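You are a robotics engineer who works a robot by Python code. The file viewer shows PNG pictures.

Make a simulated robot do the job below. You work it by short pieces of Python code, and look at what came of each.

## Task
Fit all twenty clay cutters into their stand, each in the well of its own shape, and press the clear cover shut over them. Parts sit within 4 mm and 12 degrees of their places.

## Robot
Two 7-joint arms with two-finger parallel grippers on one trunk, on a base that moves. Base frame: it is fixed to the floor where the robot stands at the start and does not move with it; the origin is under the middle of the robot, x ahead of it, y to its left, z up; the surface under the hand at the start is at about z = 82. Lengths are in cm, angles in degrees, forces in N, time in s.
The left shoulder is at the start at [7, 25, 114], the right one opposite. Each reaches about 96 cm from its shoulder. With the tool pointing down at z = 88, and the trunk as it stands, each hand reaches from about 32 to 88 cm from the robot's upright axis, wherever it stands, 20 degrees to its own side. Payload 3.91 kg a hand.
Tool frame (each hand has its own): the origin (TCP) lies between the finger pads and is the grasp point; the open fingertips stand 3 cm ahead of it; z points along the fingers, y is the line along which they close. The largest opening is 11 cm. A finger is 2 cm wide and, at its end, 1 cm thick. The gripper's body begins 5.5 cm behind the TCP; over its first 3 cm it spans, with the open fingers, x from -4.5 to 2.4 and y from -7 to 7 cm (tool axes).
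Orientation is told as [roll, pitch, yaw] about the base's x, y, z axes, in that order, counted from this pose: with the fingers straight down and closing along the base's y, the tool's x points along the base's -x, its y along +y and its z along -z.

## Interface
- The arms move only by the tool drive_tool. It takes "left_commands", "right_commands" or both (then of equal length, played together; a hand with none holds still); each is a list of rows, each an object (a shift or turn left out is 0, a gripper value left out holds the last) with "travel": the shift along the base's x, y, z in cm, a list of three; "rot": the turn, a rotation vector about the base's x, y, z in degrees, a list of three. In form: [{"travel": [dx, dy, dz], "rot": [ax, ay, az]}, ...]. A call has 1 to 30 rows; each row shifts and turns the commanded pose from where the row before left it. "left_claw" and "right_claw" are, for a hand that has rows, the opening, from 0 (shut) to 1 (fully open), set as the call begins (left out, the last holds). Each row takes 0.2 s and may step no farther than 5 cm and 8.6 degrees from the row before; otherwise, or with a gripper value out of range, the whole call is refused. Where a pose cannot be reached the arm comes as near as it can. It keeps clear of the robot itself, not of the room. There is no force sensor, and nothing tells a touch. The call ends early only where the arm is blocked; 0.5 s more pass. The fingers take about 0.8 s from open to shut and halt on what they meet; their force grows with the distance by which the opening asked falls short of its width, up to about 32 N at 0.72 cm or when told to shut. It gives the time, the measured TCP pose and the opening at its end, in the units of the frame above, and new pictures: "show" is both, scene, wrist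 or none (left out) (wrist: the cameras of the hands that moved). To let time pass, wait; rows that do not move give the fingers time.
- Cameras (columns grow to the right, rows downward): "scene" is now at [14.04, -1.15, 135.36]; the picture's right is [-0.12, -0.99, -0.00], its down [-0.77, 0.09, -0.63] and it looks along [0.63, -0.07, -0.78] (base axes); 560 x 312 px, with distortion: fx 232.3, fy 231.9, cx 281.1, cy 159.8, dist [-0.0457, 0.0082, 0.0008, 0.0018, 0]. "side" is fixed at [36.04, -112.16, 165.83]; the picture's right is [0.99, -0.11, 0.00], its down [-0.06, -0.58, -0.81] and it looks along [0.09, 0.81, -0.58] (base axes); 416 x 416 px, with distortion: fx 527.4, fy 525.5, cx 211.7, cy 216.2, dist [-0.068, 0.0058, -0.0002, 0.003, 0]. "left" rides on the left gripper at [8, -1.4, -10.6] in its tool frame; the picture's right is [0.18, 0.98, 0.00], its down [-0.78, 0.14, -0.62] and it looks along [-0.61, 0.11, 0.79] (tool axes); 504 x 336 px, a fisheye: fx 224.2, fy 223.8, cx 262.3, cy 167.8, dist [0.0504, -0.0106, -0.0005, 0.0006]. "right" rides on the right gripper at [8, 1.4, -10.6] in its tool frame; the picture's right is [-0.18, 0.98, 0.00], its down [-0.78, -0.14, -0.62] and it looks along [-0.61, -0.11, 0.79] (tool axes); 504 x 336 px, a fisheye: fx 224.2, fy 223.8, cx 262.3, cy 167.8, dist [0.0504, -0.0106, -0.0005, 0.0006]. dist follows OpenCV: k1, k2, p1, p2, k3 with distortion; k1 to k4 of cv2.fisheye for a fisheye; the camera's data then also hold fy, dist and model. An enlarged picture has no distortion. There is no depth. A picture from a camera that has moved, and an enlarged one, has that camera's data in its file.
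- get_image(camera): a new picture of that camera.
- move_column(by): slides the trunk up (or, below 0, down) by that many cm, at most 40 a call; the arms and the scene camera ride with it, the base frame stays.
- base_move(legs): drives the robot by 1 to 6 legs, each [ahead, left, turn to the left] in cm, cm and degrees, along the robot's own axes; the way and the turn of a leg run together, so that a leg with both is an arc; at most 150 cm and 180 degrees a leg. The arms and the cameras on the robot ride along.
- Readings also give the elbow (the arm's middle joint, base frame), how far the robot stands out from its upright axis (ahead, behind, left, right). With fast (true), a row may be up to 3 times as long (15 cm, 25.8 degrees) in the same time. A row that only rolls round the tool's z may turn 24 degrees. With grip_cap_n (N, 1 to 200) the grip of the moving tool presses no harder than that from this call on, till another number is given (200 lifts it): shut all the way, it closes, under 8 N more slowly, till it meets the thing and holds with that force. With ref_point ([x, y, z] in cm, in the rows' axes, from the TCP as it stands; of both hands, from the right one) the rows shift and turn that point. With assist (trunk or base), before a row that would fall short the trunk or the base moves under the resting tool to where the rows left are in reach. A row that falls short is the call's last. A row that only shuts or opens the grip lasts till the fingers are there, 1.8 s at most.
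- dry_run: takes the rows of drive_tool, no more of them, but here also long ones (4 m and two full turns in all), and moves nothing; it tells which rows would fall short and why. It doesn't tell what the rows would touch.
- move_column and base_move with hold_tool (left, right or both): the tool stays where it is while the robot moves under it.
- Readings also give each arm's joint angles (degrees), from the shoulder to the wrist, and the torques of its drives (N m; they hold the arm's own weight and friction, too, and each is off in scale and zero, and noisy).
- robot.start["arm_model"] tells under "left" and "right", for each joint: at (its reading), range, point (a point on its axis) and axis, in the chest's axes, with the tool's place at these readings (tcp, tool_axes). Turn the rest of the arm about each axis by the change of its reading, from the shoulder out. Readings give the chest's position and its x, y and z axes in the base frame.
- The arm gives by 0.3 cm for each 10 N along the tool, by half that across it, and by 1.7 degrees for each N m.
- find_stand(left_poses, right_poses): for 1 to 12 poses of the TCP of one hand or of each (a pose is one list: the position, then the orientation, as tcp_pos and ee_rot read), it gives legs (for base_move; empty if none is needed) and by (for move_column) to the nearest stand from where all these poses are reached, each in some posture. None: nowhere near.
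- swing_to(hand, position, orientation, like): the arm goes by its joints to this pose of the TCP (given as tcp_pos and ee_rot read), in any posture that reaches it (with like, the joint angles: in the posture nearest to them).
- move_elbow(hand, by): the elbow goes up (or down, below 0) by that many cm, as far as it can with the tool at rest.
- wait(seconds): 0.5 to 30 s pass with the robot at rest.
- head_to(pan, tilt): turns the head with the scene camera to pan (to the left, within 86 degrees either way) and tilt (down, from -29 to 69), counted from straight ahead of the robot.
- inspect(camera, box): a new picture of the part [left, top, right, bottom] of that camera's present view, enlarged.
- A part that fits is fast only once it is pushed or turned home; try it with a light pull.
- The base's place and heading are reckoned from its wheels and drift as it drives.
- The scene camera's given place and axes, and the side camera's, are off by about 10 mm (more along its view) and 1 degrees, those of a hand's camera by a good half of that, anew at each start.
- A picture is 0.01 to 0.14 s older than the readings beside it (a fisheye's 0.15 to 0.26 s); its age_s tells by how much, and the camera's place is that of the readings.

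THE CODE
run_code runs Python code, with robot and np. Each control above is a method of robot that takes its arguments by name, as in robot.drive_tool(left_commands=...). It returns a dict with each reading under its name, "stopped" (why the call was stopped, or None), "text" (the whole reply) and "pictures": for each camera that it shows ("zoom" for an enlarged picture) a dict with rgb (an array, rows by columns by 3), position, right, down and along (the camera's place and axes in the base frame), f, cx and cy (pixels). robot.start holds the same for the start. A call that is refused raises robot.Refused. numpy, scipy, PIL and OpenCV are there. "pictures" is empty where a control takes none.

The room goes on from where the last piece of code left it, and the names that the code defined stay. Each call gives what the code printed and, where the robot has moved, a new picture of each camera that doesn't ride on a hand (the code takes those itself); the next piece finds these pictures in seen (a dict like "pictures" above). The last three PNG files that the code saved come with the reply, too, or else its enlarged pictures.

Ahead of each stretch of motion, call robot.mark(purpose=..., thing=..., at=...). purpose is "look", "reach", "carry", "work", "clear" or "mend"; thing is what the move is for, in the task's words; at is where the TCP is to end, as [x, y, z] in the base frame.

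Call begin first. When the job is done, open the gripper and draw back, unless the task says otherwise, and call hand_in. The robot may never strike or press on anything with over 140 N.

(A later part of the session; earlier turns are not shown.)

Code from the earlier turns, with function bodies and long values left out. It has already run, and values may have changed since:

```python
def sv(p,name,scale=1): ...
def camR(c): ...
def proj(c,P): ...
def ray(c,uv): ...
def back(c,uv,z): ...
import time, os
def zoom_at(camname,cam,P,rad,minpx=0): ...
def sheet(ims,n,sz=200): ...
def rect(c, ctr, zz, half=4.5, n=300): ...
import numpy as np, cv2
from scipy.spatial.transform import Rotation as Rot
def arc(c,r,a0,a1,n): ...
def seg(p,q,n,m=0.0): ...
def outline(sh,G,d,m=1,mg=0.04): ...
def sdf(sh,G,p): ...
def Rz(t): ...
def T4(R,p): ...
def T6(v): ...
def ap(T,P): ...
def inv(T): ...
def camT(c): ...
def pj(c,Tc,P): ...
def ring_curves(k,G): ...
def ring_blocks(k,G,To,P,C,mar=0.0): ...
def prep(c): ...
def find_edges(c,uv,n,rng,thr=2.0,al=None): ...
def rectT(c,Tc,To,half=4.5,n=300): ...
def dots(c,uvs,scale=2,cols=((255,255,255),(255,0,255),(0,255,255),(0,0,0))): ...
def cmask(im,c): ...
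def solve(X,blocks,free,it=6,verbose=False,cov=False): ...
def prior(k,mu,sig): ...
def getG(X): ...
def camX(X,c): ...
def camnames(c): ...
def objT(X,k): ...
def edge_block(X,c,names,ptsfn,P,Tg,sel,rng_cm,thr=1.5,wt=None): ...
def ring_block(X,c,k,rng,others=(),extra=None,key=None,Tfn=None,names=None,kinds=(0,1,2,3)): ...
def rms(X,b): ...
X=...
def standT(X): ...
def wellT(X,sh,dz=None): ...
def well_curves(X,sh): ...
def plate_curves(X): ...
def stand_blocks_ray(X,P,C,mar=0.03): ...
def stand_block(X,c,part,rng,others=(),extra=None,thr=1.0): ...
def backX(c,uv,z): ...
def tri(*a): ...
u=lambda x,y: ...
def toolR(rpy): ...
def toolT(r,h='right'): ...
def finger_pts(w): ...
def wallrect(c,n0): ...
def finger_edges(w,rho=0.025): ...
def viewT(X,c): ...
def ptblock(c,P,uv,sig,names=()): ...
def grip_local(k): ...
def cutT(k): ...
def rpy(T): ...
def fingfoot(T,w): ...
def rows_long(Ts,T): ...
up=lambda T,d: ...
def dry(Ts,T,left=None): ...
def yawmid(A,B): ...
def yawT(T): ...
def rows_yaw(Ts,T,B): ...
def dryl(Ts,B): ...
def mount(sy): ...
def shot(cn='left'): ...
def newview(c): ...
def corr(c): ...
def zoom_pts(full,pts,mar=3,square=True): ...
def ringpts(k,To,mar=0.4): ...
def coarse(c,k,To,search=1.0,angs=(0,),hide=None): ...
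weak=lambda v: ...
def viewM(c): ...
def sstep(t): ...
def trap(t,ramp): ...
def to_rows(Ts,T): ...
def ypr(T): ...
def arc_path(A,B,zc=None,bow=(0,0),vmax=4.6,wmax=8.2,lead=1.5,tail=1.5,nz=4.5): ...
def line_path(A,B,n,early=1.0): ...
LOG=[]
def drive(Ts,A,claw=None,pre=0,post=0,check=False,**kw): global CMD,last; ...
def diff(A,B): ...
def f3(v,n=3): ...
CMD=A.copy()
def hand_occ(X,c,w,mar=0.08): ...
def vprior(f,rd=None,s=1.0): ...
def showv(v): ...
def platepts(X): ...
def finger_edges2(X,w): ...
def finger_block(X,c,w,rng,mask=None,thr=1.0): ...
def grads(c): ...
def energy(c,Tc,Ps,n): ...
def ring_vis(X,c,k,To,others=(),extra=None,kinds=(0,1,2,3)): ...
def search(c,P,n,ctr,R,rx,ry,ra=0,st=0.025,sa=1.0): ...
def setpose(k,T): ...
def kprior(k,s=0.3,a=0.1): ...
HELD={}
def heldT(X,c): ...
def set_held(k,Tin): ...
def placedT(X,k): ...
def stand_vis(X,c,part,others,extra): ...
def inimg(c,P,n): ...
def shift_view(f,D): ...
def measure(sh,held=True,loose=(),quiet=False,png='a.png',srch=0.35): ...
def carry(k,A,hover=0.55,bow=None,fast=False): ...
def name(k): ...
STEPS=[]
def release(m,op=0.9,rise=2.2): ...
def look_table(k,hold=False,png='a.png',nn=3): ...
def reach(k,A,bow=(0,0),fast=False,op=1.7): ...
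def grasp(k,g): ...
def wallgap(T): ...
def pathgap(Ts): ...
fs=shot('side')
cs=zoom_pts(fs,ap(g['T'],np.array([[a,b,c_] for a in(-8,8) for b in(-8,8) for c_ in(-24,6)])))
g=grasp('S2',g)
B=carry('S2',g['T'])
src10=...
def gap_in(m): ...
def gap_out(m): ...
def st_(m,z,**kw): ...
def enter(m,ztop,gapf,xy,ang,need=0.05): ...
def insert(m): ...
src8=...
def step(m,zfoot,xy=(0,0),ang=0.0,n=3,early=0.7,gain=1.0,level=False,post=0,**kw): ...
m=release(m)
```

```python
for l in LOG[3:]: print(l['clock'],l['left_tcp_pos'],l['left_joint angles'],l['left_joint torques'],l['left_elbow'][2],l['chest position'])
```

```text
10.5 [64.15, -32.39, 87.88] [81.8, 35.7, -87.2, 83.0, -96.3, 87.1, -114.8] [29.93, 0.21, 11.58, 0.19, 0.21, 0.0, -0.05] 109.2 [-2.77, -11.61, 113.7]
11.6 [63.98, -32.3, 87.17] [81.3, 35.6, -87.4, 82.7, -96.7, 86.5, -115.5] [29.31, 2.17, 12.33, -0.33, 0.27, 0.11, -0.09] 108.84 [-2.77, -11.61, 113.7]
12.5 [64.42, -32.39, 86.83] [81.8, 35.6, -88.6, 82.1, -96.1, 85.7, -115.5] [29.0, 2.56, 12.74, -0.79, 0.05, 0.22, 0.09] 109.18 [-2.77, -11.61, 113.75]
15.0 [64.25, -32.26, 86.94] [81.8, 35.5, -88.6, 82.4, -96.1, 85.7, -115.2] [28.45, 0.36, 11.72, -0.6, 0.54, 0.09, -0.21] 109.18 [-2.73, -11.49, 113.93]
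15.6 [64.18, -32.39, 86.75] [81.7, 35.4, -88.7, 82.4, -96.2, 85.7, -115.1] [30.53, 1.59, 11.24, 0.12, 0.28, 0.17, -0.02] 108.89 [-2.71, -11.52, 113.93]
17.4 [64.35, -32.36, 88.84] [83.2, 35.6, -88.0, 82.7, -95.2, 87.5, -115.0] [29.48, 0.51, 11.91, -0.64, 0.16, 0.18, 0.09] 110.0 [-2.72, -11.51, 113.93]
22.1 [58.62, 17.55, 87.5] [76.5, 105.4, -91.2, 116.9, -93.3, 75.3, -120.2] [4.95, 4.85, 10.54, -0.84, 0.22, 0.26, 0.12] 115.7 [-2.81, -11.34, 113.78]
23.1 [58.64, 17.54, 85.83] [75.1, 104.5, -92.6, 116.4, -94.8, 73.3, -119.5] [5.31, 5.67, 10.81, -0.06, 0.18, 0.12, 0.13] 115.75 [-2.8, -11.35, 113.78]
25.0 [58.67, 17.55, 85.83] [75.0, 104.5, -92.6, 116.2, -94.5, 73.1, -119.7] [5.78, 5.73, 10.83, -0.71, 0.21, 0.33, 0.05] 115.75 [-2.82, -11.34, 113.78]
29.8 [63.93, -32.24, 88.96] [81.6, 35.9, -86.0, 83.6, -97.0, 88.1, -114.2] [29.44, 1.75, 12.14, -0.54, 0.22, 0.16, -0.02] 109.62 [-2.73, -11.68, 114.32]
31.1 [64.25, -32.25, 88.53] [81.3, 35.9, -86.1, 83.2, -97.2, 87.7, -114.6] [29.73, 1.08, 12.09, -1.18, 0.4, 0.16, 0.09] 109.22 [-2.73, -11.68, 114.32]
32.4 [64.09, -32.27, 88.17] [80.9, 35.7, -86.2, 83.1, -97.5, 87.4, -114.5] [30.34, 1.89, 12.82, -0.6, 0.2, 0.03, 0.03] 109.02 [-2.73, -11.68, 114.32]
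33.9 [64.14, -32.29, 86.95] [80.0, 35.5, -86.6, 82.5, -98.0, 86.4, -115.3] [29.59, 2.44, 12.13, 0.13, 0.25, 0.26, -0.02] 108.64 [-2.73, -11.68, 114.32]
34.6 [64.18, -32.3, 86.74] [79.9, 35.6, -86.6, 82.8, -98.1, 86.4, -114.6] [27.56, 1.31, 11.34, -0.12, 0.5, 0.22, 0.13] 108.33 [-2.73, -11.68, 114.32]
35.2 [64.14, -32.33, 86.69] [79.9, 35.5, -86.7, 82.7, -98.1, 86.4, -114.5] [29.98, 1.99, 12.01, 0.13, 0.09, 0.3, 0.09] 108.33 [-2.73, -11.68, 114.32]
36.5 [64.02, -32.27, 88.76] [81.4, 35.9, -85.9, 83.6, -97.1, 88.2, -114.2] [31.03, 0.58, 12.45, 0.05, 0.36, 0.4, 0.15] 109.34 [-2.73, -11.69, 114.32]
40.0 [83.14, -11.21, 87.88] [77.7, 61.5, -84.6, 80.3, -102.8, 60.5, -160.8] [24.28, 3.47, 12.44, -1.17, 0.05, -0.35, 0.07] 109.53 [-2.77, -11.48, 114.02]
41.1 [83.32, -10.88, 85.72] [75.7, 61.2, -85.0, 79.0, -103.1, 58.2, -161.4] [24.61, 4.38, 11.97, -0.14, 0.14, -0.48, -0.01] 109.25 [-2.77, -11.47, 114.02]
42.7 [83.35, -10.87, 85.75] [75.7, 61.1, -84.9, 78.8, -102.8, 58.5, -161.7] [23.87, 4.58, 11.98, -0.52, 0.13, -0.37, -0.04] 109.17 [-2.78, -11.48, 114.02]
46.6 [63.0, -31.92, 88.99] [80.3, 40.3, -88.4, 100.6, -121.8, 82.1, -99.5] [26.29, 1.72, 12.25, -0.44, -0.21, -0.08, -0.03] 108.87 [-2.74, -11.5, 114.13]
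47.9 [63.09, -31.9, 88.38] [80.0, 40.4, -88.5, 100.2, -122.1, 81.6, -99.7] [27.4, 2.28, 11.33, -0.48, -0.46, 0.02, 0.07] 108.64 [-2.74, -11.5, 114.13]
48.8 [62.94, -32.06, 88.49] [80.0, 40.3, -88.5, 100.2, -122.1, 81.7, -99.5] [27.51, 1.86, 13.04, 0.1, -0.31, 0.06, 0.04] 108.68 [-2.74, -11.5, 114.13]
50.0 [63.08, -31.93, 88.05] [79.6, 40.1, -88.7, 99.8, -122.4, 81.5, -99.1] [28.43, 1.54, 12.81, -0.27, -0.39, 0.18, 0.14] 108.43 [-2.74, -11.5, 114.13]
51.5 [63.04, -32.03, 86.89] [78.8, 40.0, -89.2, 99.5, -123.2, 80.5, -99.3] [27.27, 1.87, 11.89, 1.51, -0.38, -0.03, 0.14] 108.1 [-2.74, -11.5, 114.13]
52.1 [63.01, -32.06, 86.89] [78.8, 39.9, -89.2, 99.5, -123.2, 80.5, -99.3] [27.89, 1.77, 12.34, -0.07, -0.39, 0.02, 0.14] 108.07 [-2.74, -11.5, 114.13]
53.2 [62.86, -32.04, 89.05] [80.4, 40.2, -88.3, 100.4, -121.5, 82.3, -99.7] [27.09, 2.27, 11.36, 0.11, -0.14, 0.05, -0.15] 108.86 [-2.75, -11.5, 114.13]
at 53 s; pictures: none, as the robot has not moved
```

```python
Tn=cutT('S1')@grip_local('S1')[0]
robot.mark(purpose='reach',thing=name('S1'),at=f3(Tn[:3,3],1))
last=robot.move_elbow(hand='left',by=13); print(last['left_joint angles'],last['left_joint torques'],last['left_elbow'],last['clock'],last['stopped'])
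m=measure('S',held=False,quiet=True); print('vs cmd',f3(diff(CMD,m['T'])))
g=reach('S1',m['T']); print(last['left_elbow'],last['left_joint torques']); sv(g['f'],'b.png',2)
```

```text
[105.9, 34.4, -123.3, 100.4, -107.1, 61.7, -90.0] [26.86, -0.56, 10.68, -3.71, -0.02, 0.38, 0.02] [56.14, 4.05, 122.33] 54.7 None
vs cmd [-0.181, 0.05, 0.082, -0.032, 0.027, 0.0]
  view [-0.189, 0.083, -0.168, -0.135, -0.024, -0.059] [('S1', 158, 0.005), ('D4', 170, 0.005)]
  hand vs aim [-0.042, 0.003, -0.024, -0.169, -0.078, -0.007] [110.7, 95.7, -118.6, 71.4, -89.3, 81.4, -127.9]
[38.32, 38.99, 112.09] [9.06, -9.27, 10.87, -0.71, 0.21, 0.19, 0.12]
at 60 s; pictures: scene, side, a.png, b.png
```

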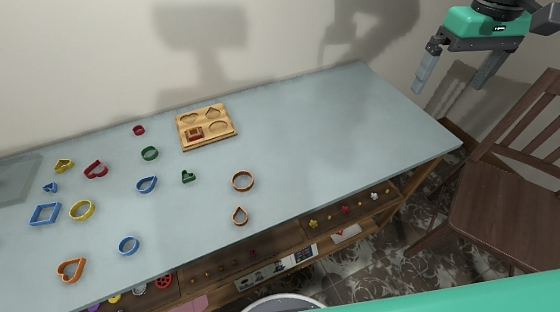

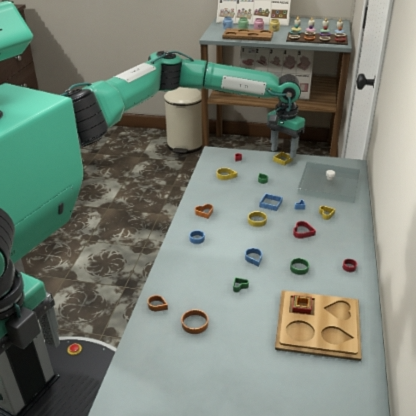

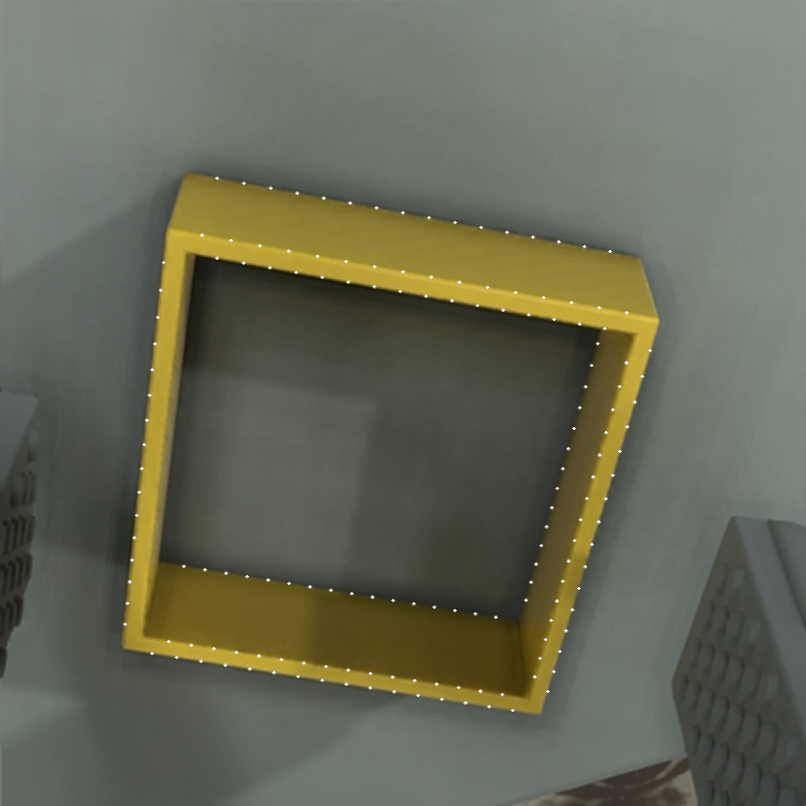

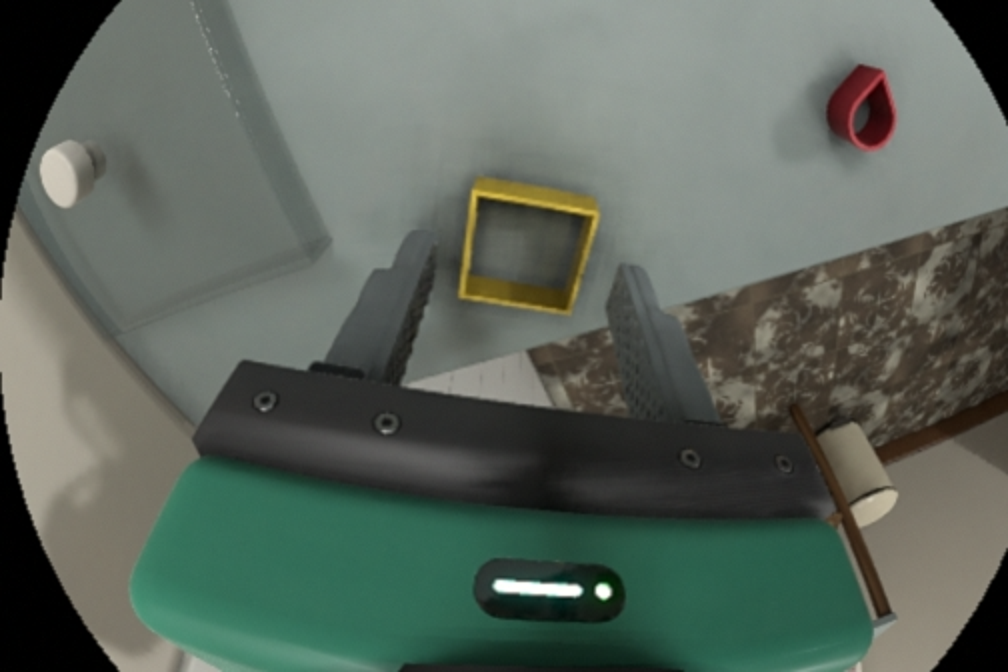

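```python
LIDV=[]
cv_=zoom_pts(g['f'],np.array([[80.9,28.9,82],[80.9,28.9,84.2],[96,22.4,82],[85.2,18,86.5],[84,16,84],[78,22,82]])); LIDV.append(cv_); sv(cv_,'c.png',2)
g=grasp('S1',g); os.rename('a.png','b.png')
B=carry('S1',g['T']); m=measure('S'); print('hand vs aim',f3(diff(B,m['T'])),'vs cmd',f3(diff(CMD,m['T']))); print(last['left_joint angles'],last['left_joint torques'],last['left_elbow'])
```

```text
view [-0.082, -0.072, -0.073, -0.188, 0.027, 0.043] [('S1', 141, 0.005), ('D4', 167, 0.004)]
  width 4.52 of 4.58 hand vs aim [0.116, -0.189, 0.157, -0.0, 0.071, 0.013] in hand [0.054, 0.003, -0.157, -0.047, -0.054, -0.02]
  view [-0.152, 0.071, 0.049, -0.031, 0.089, -0.054] sd [0.003, 0.004, 0.005] rms 0.008 [('S4', 139, 0.01), ('S3', 77, 0.011), ('S2', 75, 0.012), ('S1', 141, 0.005)]
  held vs well [-0.059, 0.11, 1.991, -0.352, -0.317, 0.04] slip [0.0, -0.01, 0.0, -0.13, -0.09, -0.02]
  nest {'S4': [0.03, 0.05, -0.22], 'S3': [0.04, 0.04, 0.13], 'S2': [-0.0, -0.0, -0.1]}
hand vs aim [-0.035, 0.15, -0.126, -0.277, -0.148, 0.065] vs cmd [-0.142, 0.014, 0.088, -0.401, 0.018, 0.086]
[99.4, 33.5, -114.1, 83.7, -79.9, 72.0, -115.2] [29.59, -1.69, 11.6, -1.74, 0.31, 0.0, 0.02] [56.7, 2.41, 118.84]
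at 68 s; pictures: scene, side, c.png, b.png, a.png
```

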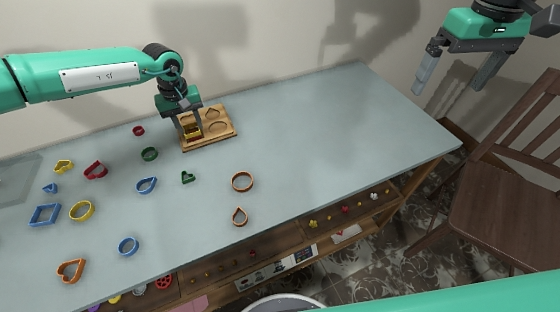

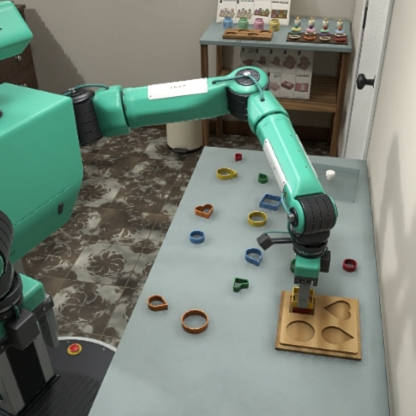

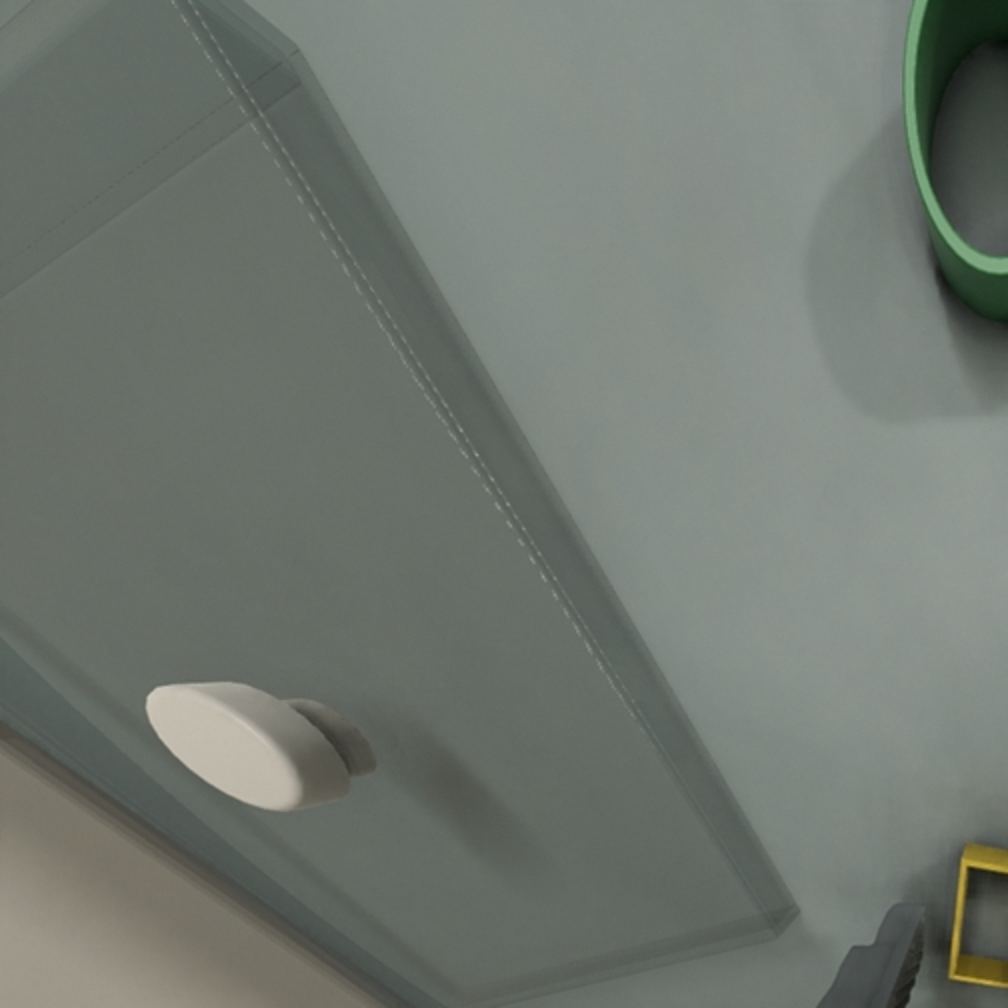

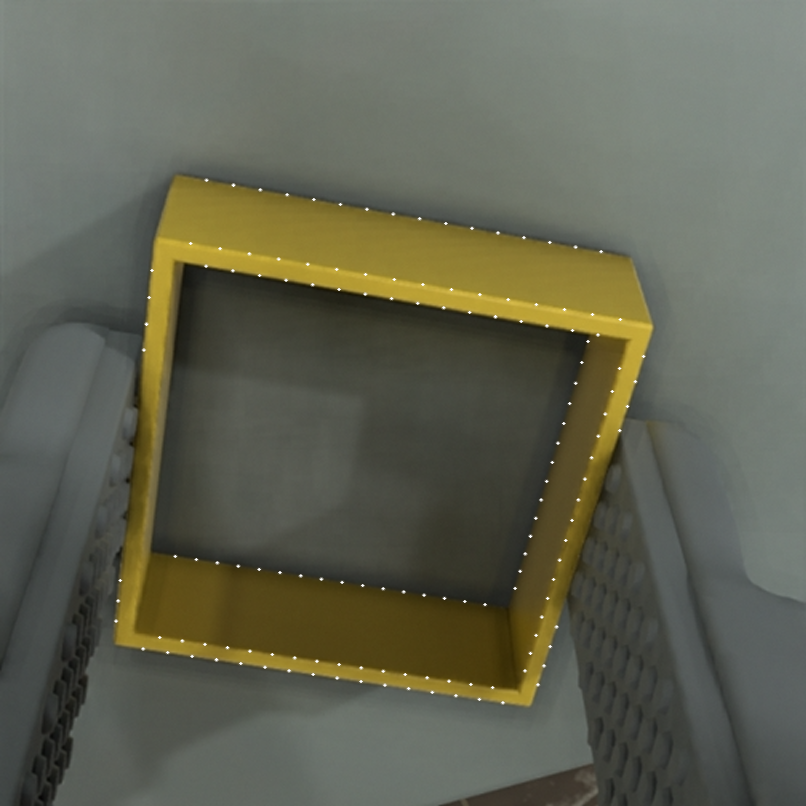

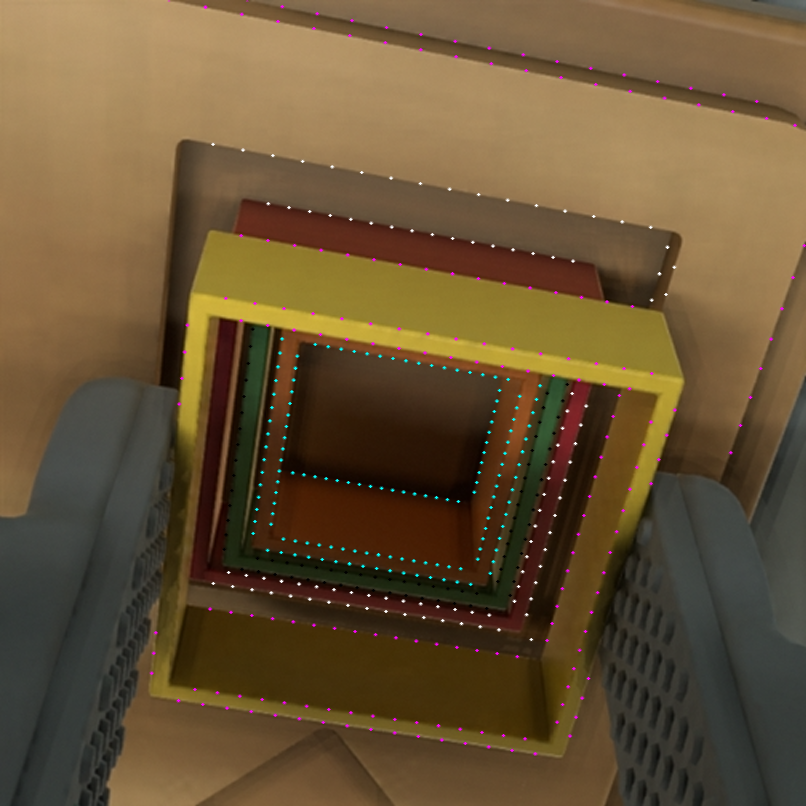

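```python
m=insert(m); os.rename('a.png','b.png'); m=release(m); print(last['left_joint angles'],last['left_joint torques'],last['left_elbow'])
```

```text
e [-0.06, -0.04, 1.69, -0.18, -0.36, 0.14] rms 0.015 asked [0.05, -0.09, -0.25, -0.06] miss [-0.05, -0.07, -0.05, 0.09]
  gap 0.053
  e [-0.04, -0.01, 1.32, -0.19, -0.27, 0.1] rms 0.015 asked [0.03, 0.02, -0.42, -0.07] miss [-0.01, 0.02, 0.05, 0.1]
  e [-0.04, -0.01, 0.12, 0.01, -0.28, -0.36] rms 0.011 asked [0.03, 0.01, -1.32, -0.06] miss [-0.04, -0.02, 0.12, -0.47]
  e [-0.0, 0.03, 0.01, -0.03, -0.22, 0.07] rms 0.011 asked [0.03, 0.01, -0.12, 0.2] miss [0.01, 0.04, 0.01, 0.3]
  search S2 [3.4, -0.0, 0.175, 0.0] 3.35
  search S1 [3.28, -0.0, -0.0, 0.0] 3.08
  view [-0.079, -0.051, 0.02, 0.006, -0.018, 0.034] sd [0.003, 0.005, 0.005] rms 0.008 [('S4', 155, 0.008), ('S3', 112, 0.011), ('S2', 112, 0.014), ('S1', 128, 0.007)]
  nest {'S4': [0.03, 0.04, 0.03], 'S3': [0.02, 0.03, 0.07], 'S2': [-0.04, 0.17, 0.1], 'S1': [-0.01, 0.03, 0.07]}
[100.4, 33.0, -115.0, 83.4, -78.9, 72.0, -115.4] [29.16, -1.27, 11.72, -3.02, 0.16, 0.06, 0.19] [56.49, 2.59, 119.51]
at 75 s; pictures: scene, side, b.png, a.png
```

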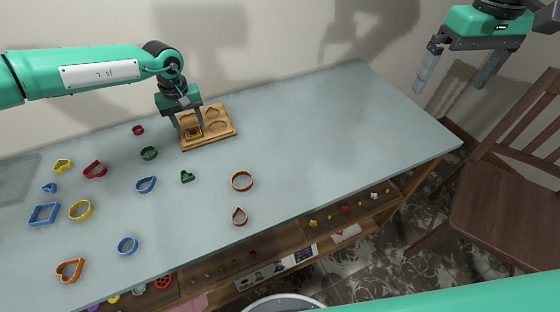

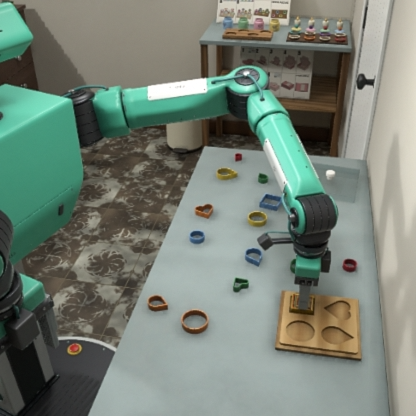

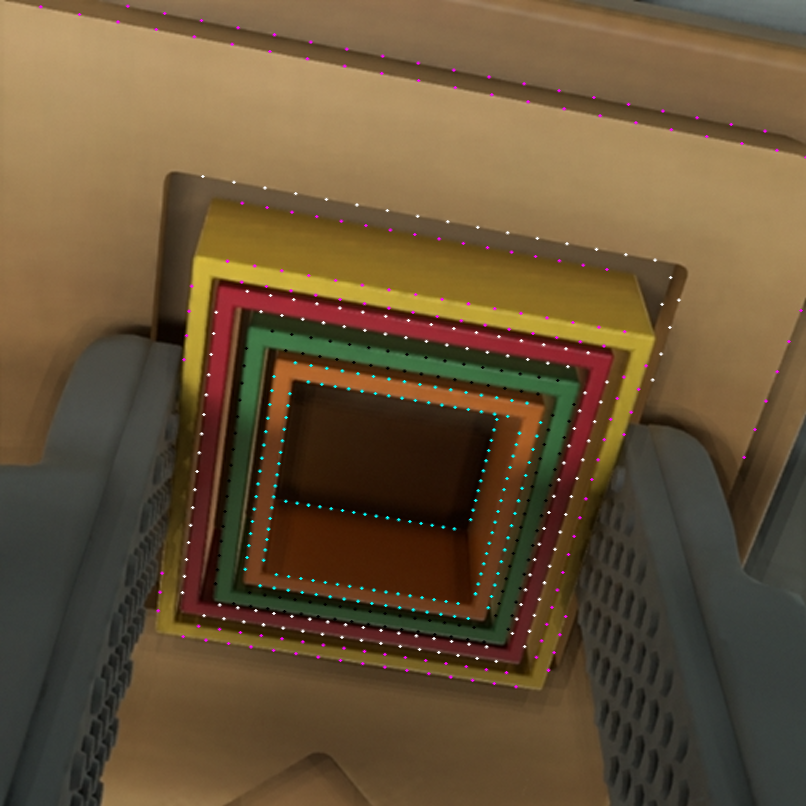

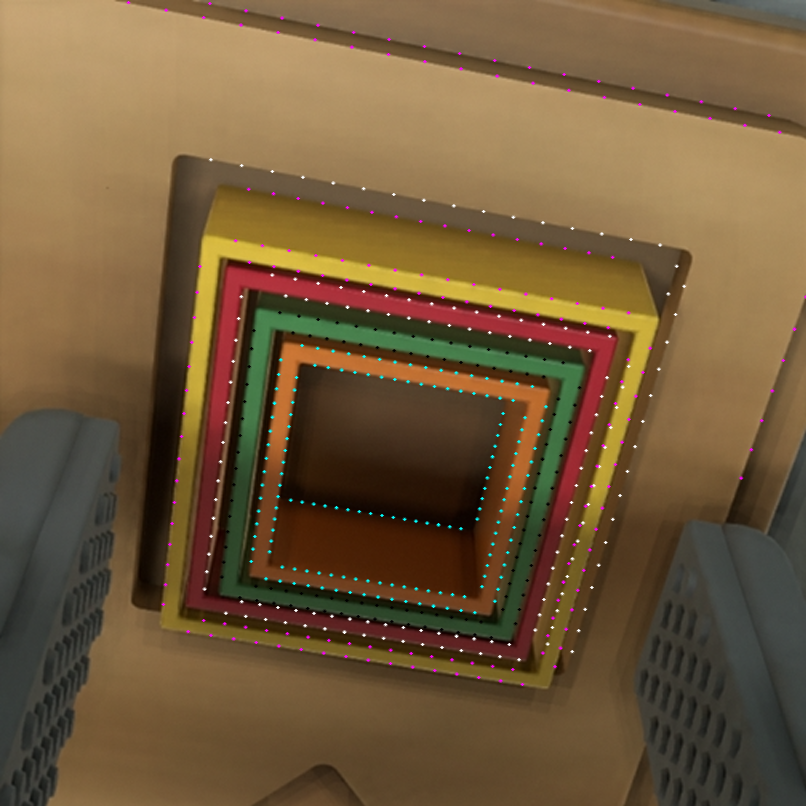

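```python
X['pS2'][:]=[-0.03,0.0,0.0]
src8=src8.replace("standT(X)[:3,:3],0.25,0.25,0 if sh=='C' else 4)","standT(X)[:3,:3],*([0.2,0.2] if j==mine[-1] else [0.075,0.075]),0 if sh=='C' else 3)").replace("if np.abs(b[1:3]).max()>0.08 or riv>0.93*b[0]:","if np.abs(b[1:3]).max()>0.06:"); exec(src8)
src10=src10.replace("m=step(m,0.0,n=int(","m=step(m,-0.07*(m['e'][2]>0.8),n=int("); exec(src10)
def fetch(k,bow=(0,0),fast=False):
    global g,m
    print(k); g=reach(k,m['T'],bow,fast); g=grasp(k,g); os.rename('a.png','b.png')
    B=carry(k,g['T'],hover=0.6,bow=bow,fast=fast); m=measure(k[0]); print('  arm',last['left_joint angles'],last['left_joint torques'][1:4:2],last['left_elbow'][2])
fetch('S0')
```

```text
S0
  view [0.038, -0.084, -0.099, -0.037, 0.041, 0.052] [('S0', 174, 0.007), ('C1', 177, 0.006), ('D3', 175, 0.005), ('D1', 174, 0.005)]
  hand vs aim [-0.013, -0.041, 0.036, -0.199, 0.09, 0.035] [106.9, 89.8, -117.7, 106.3, -92.9, 79.4, -159.0]
  view [-0.022, -0.054, -0.155, 0.262, 0.359, 0.136] [('S0', 160, 0.009), ('C1', 178, 0.006), ('D3', 180, 0.005), ('D1', 170, 0.016)]
  width 5.16 of 5.18 hand vs aim [-0.151, 0.116, -0.029, 0.222, 0.204, 0.004] in hand [0.226, -0.006, 0.03, -0.088, -0.288, 0.002]
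  view [-0.114, -0.216, -0.073, -0.104, -0.029, 0.128] sd [0.003, 0.004, 0.004] rms 0.006 [('S4', 105, 0.007), ('S3', 90, 0.006), ('S2', 71, 0.007), ('S1', 101, 0.012), ('S0', 160, 0.005)]
  held vs well [0.269, -0.2, 2.216, 0.303, -0.448, -0.424] slip [0.01, 0.0, 0.0, -0.06, -0.19, -0.02]
  nest {'S4': [0.03, 0.05, 0.0], 'S3': [0.03, 0.04, 0.04], 'S2': [-0.03, -0.01, -0.06], 'S1': [-0.01, 0.02, -0.03]}
  arm [100.1, 32.7, -114.6, 83.1, -79.1, 72.6, -115.8] [-0.8, -1.92] 119.09
at 86 s; pictures: scene, side, b.png, a.png
```

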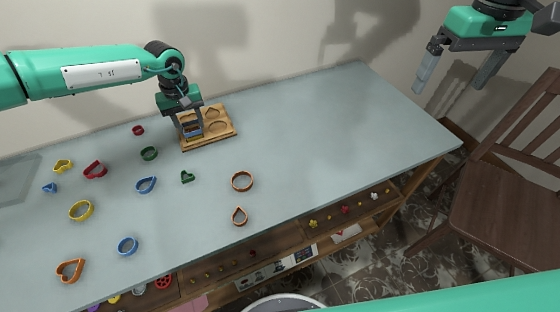

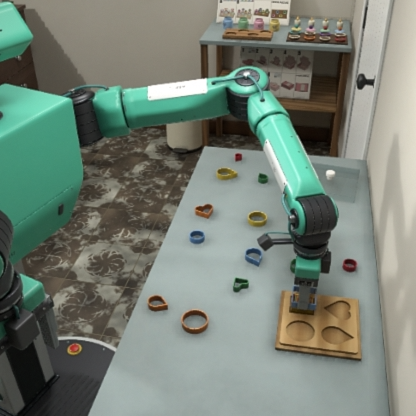

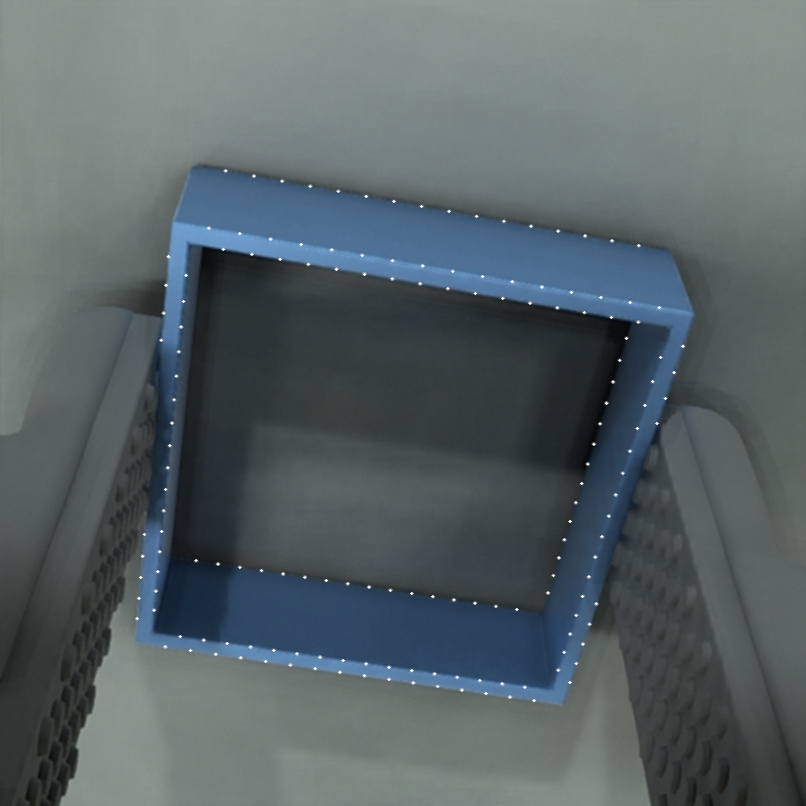

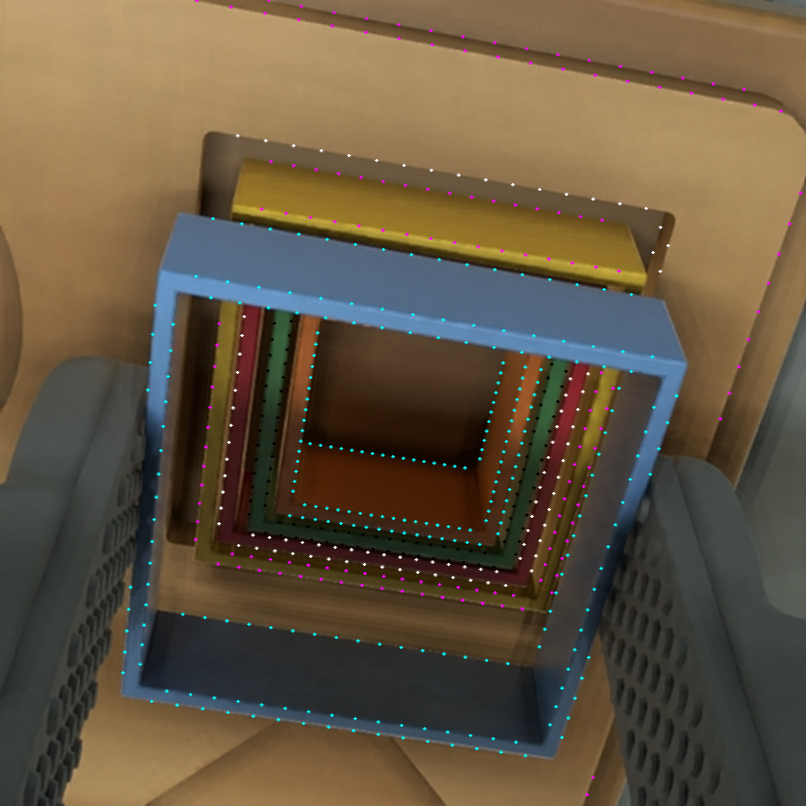

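```python
OFF=diff(CMD,m['T'])
m=insert(m); os.rename('a.png','b.png'); OFF=diff(CMD,m['T']); m=release(m,op=0.7); OFF=(OFF+diff(CMD,m['T']))/2; print(f3(OFF))
```

```text
e [-0.09, 0.21, 1.74, 0.31, -0.33, 0.08] rms 0.012 asked [-0.22, 0.17, -0.48, 0.22] miss [-0.14, 0.25, 0.01, 0.31]
  gap -0.075
  e [-0.03, 0.04, 1.67, 0.51, -0.31, 0.17] rms 0.013 asked [0.06, -0.14, -0.03, -0.05] miss [-0.01, -0.04, -0.05, 0.07]
  gap 0.091
  e [0.03, -0.08, 1.59, 0.34, -0.26, 0.03] rms 0.01 asked [0.02, -0.01, -0.4, -0.07] miss [0.05, -0.09, 0.32, 0.03]
Traceback (most recent call last):
  File "code49", line 3, in <module>
    m=insert(m); os.rename('a.png','b.png'); OFF=diff(CMD,m['T']); m=release(m,op=0.7); OFF=(OFF+diff(CMD,m['T']))/2; print(f3(OFF))
RuntimeError: did not enter
at 90 s; pictures: scene, side, a.png
```

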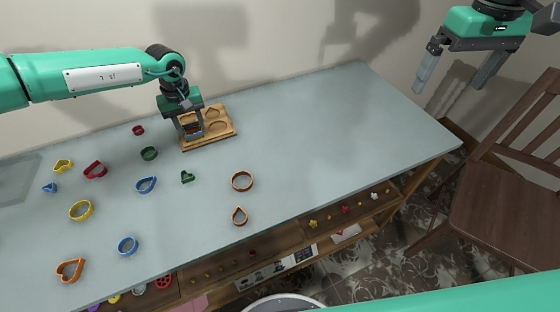

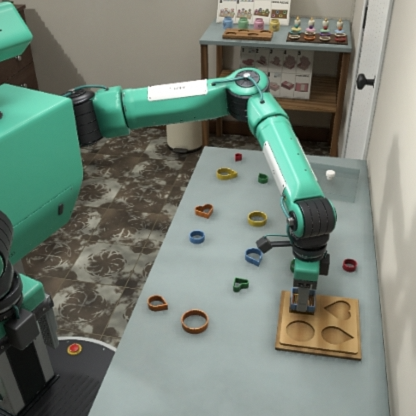

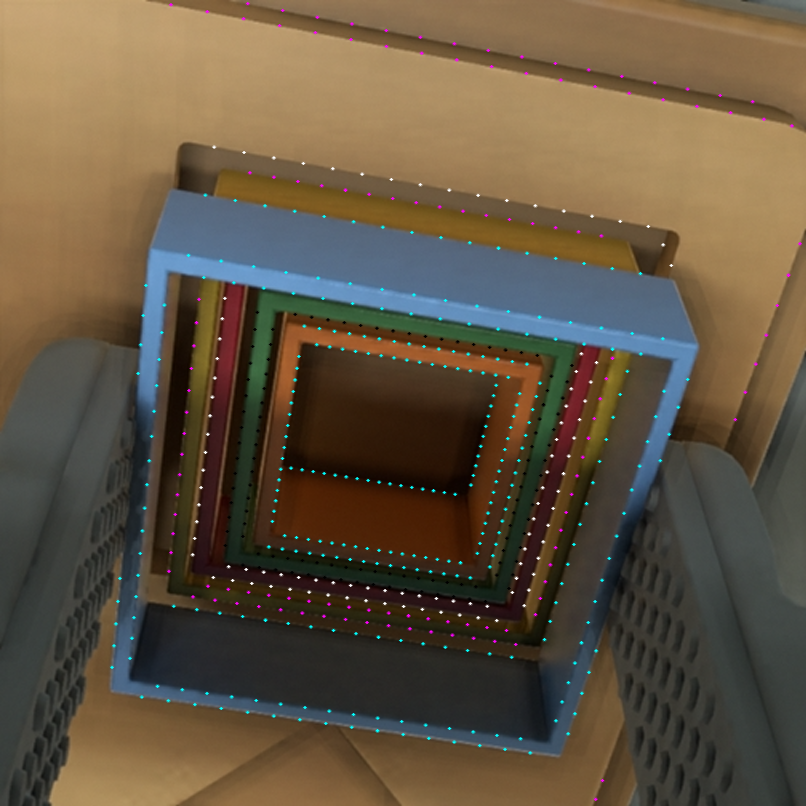

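```python
A=m['T']; robot.mark(purpose='mend',thing=name('S0'),at=f3(up(A,0.6)[:3,3],1))
drive(line_path(A,up(A,0.95),3),A)
last=robot.move_elbow(hand='left',by=9); print(last['left_joint angles'],last['left_joint torques'],last['left_elbow'],last['stopped'])
m=measure('S',loose=['S1']); print('vs cmd',f3(diff(CMD,m['T'])))
```

```text
[114.5, 23.3, -140.8, 83.8, -58.1, 55.9, -121.9] [29.6, -0.7, 8.85, -4.79, 0.2, 0.32, 0.0] [53.52, -2.21, 128.2] None
  view [-0.317, -0.077, -0.11, -0.126, -0.155, 0.105] sd [0.003, 0.004, 0.005] rms 0.006 [('S4', 123, 0.009), ('S3', 78, 0.009), ('S2', 74, 0.008), ('S1', 87, 0.013), ('S0', 160, 0.004)]
  held vs well [0.004, -0.087, 2.422, -0.146, -0.735, 0.131] slip [0.01, 0.01, 0.0, -0.05, -0.18, -0.02]
  nest {'S4': [0.03, 0.05, -0.02], 'S3': [0.03, 0.04, 0.08], 'S2': [-0.03, -0.02, -0.04], 'S1': [0.01, 0.02, 0.11]}
vs cmd [-0.213, -0.095, 0.275, -0.48, -0.185, 0.168]
at 92 s; pictures: scene, side, a.png
```

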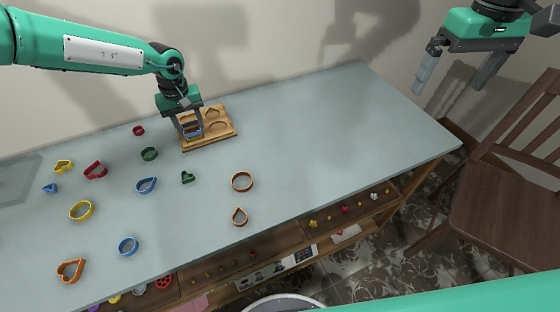

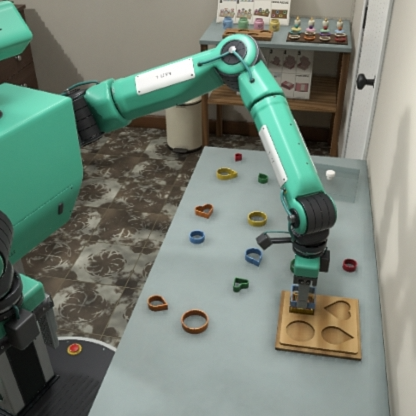

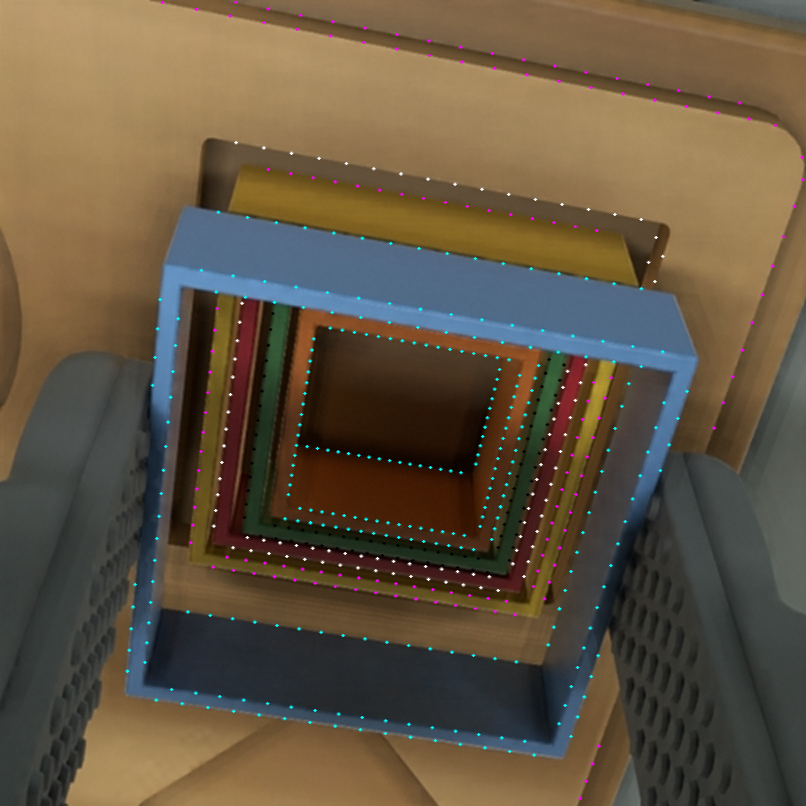

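```python
def enter(m,ztop,gapf,xy,ang,need=0.06):
    if m['e'][2]>ztop+0.25: m=step(m,ztop+0.14,xy=xy,ang=ang,n=4,post=3,gain=0.65,early=0.8)
    for tr in range(3):
        for i in range(5):
            print('  gap',round(gapf(m),3))
            if gapf(m)>=need-0.004*i: break
            m=step(m,min(max(m['e'][2]-0.03,ztop+0.08),ztop+0.15),xy=xy,ang=ang,n=2,post=3,gain=0.65,early=1)
        else:
            if gapf(m)<0.04: raise RuntimeError('not lined up')
        z0=m['e'][2]; zt_=ztop-0.22
        m=step(m,zt_,xy=xy,ang=ang,n=1,post=2,gain=0.3)
        hb=[b for b in m['B'] if b[1].k==HELD['k']][0]
        if np.abs(X['ih'][:3]).max()>0.06 or rms(X,hb)>0.02: raise RuntimeError('slipped')
        if m['e'][2]<ztop-0.06: return m
        print('  CAUGHT on the rim; lifting off')
        robot.mark(purpose='mend',thing=name(HELD['k']),at=f3(m['T'][:3,3],1))
        m=step(m,m['e'][2]+(ztop+0.12-zt_),xy=xy,ang=ang,n=2,post=3,gain=0.0)
        robot.mark(purpose='carry',thing=name(HELD['k']),at=f3((wellT(X,HELD['k'][0])@inv(HELD['T']))[:3,3],1))
    raise RuntimeError('did not enter')
robot.mark(purpose='carry',thing=name('S0'),at=f3((wellT(X,'S')@inv(HELD['T']))[:3,3],1))
m=insert(m); os.rename('a.png','b.png'); OFF=diff(CMD,m['T']); m=release(m,op=0.7); OFF=(OFF+diff(CMD,m['T']))/2; print(f3(OFF))
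```

```text
e [-0.05, 0.07, 1.64, -0.01, -0.49, 0.09] rms 0.015 asked [-0.0, 0.06, -0.72, -0.02] miss [-0.05, 0.1, -0.06, -0.01]
  gap 0.056
  e [-0.04, 0.08, 1.65, 0.01, -0.47, 0.14] rms 0.014 asked [0.03, -0.05, 0.0, -0.01] miss [-0.02, 0.05, 0.0, 0.04]
  gap 0.053
  e [0.05, -0.0, 1.56, -0.14, -0.43, 0.06] rms 0.014 asked [0.02, -0.05, -0.0, -0.03] miss [0.07, -0.02, -0.09, -0.01]
  gap 0.052
  e [0.09, -0.01, 1.67, -0.12, -0.48, 0.11] rms 0.013 asked [-0.04, 0.0, 0.09, 0.01] miss [0.06, -0.01, 0.03, 0.04]
  gap 0.015
  e [-0.05, 0.08, 1.68, -0.07, -0.47, 0.1] rms 0.015 asked [-0.06, 0.01, -0.03, -0.02] miss [-0.08, 0.08, 0.04, 0.0]
  gap 0.046
  e [-0.09, -0.05, 1.16, 0.01, -0.45, 0.12] rms 0.009 asked [0.02, -0.02, -0.34, -0.0] miss [-0.05, -0.11, -0.19, -0.02]
  e [-0.06, 0.03, 0.97, -0.09, -0.4, 0.11] rms 0.015 asked [0.06, 0.04, -0.43, -0.06] miss [-0.02, 0.05, 0.25, 0.04]
  gap 0.056
  e [0.07, -0.03, 0.64, -0.12, -0.46, 0.1] rms 0.011 asked [0.04, -0.02, -0.24, -0.05] miss [0.08, -0.04, -0.1, 0.03]
  gap 0.047
  e [0.05, -0.07, 0.65, -0.05, -0.4, -0.41] rms 0.01 asked [-0.04, 0.02, 0.03, -0.05] miss [0.03, -0.06, -0.02, -0.45]
  gap 0.028
  e [-0.01, 0.05, 0.68, -0.08, -0.19, 0.04] rms 0.009 asked [-0.03, 0.05, 0.02, 0.19] miss [-0.02, 0.08, 0.01, 0.32]
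  gap 0.069
  e [-0.01, 0.01, 0.34, -0.05, -0.33, 0.04] rms 0.008 asked [0.0, -0.01, -0.31, -0.01] miss [-0.01, -0.04, -0.03, -0.04]
  e [0.0, -0.01, 0.03, -0.1, -0.24, 0.01] rms 0.009 asked [0.01, -0.01, -0.34, -0.02] miss [0.01, 0.0, 0.03, 0.04]
  view [0.066, 0.086, -0.309, -0.196, 0.046, -0.059] sd [0.004, 0.006, 0.005] rms 0.005 [('S4', 139, 0.005), ('S3', 112, 0.008), ('S2', 112, 0.006), ('S1', 124, 0.005), ('S0', 128, 0.005)]
  nest {'S4': [0.02, 0.06, 0.04], 'S3': [0.02, 0.06, 0.35], 'S2': [-0.05, -0.02, 0.12], 'S1': [-0.01, 0.0, 0.2], 'S0': [0.01, 0.03, 0.07]}
[-0.156, 0.059, -0.001, -0.367, 0.219, 0.154]
at 107 s; pictures: scene, side, b.png, a.png
```

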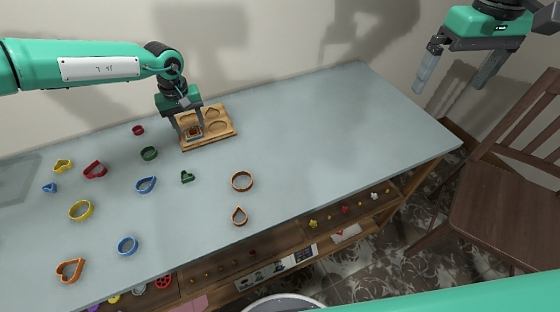

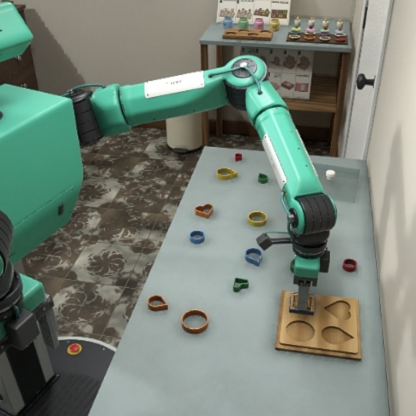

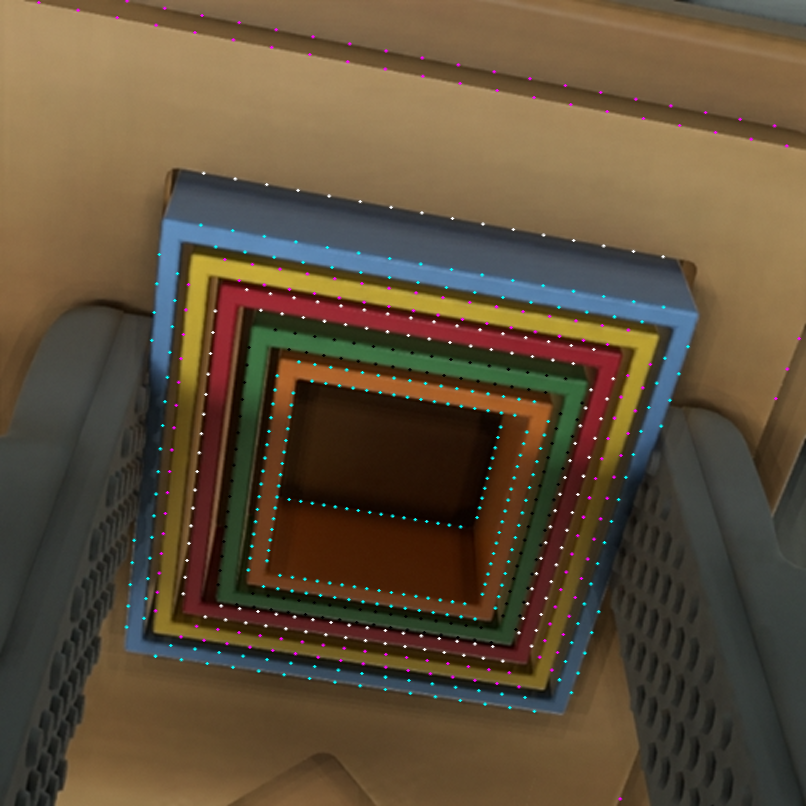

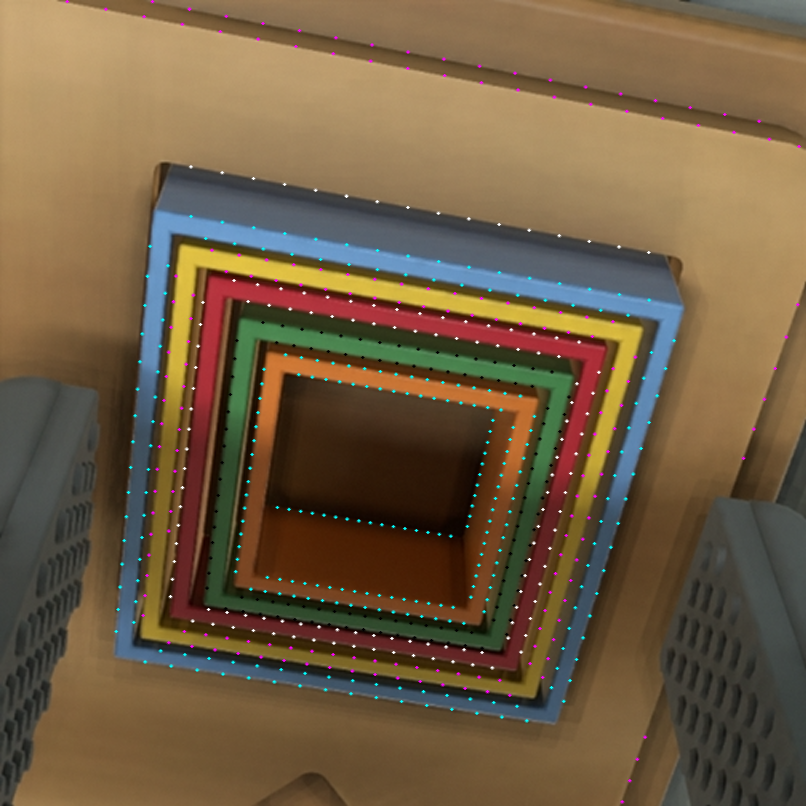

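```python
print(last['left_joint angles'],last['left_elbow'])
def enter(m,ztop,gapf,xy,ang,need=0.045):
    if m['e'][2]>ztop+0.25: m=step(m,ztop+0.15,xy=xy,ang=ang,n=4,post=3,gain=0.65,early=0.8)
    for tr in range(3):
        for i in range(5):
            print('  gap',round(gapf(m),3))
            if gapf(m)>=need-0.004*i and m['e'][2]<ztop+0.33: break
            m=step(m,min(max(m['e'][2]-0.04,ztop+0.09),ztop+0.15),xy=xy,ang=ang,n=2,post=3,gain=0.55,early=1)
        else:
            if gapf(m)<0.03: raise RuntimeError('not lined up')
        zt_=ztop-0.24
        m=step(m,zt_,xy=xy,ang=ang,n=2,post=2,gain=0.3,early=0.5)
        hb=[b for b in m['B'] if b[1].k==HELD['k']][0]
        if np.abs(X['ih'][:3]).max()>0.06 or rms(X,hb)>0.02: raise RuntimeError('slipped')
        if m['e'][2]<ztop-0.06: return m
        print('  CAUGHT on the rim; lifting off')
        robot.mark(purpose='mend',thing=name(HELD['k']),at=f3(m['T'][:3,3],1))
        m=step(m,m['e'][2]+(ztop+0.14-zt_),xy=xy,ang=ang,n=2,post=3,gain=0.0)
        robot.mark(purpose='carry',thing=name(HELD['k']),at=f3((wellT(X,HELD['k'][0])@inv(HELD['T']))[:3,3],1))
    raise RuntimeError('did not enter')
def cmdnow():
    return T4(Rot.from_rotvec(OFF[3:],degrees=True).as_matrix()@CMD[:3,:3],CMD[:3,3]+OFF[:3])
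def fetch(k,bow=(0,0),fast=False):
    global g,m
    print(k); g=reach(k,cmdnow(),bow,fast); g=grasp(k,g); os.rename('a.png','b.png')
    B=carry(k,cmdnow(),hover=0.6,bow=bow,fast=fast); m=measure(k[0]); print('  arm',last['left_joint angles'],last['left_joint torques'][1:4:2],last['left_elbow'][2])
def put(op=0.8):
    global m,OFF
    m=insert(m); os.rename('a.png','c.png'); o=diff(CMD,m['T']); m=release(m,op=op); OFF=(o+diff(CMD,m['T']))/2
fetch('C4')
```

```text
[105.2, 30.9, -123.2, 83.8, -73.3, 67.1, -116.5] [55.95, 1.61, 122.23]
C4
  view [-0.186, -0.015, -0.164, -0.055, 0.056, 0.065] [('C4', 175, 0.007), ('H2', 165, 0.008)]
  hand vs aim [-0.105, 0.02, 0.183, 0.187, -0.33, -0.016] [103.7, 45.4, -123.9, 78.1, -85.0, 60.5, -131.0]
  view [0.016, 0.014, -0.07, -0.003, -0.124, 0.021] [('C4', 169, 0.006)]
  width 3.25 of 3.29 hand vs aim [0.118, -0.084, -0.079, -0.031, 0.144, -0.069] in hand [-0.102, 0.006, 0.08, 0.071, -0.129, 0.069]
  view [-0.124, -0.134, 0.003, -0.102, 0.016, -0.039] sd [0.002, 0.002, 0.003] rms 0.008 [('C4', 169, 0.008)]
  held vs well [0.006, -0.122, 1.453, 0.251, -0.577, -0.123] slip [0.0, -0.0, 0.0, 0.07, -0.47, 0.0]
  arm [102.7, 23.2, -120.2, 84.4, -87.8, 63.6, -102.1] [-0.55, -2.68] 121.52
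at 117 s; pictures: scene, side, b.png, a.png
```

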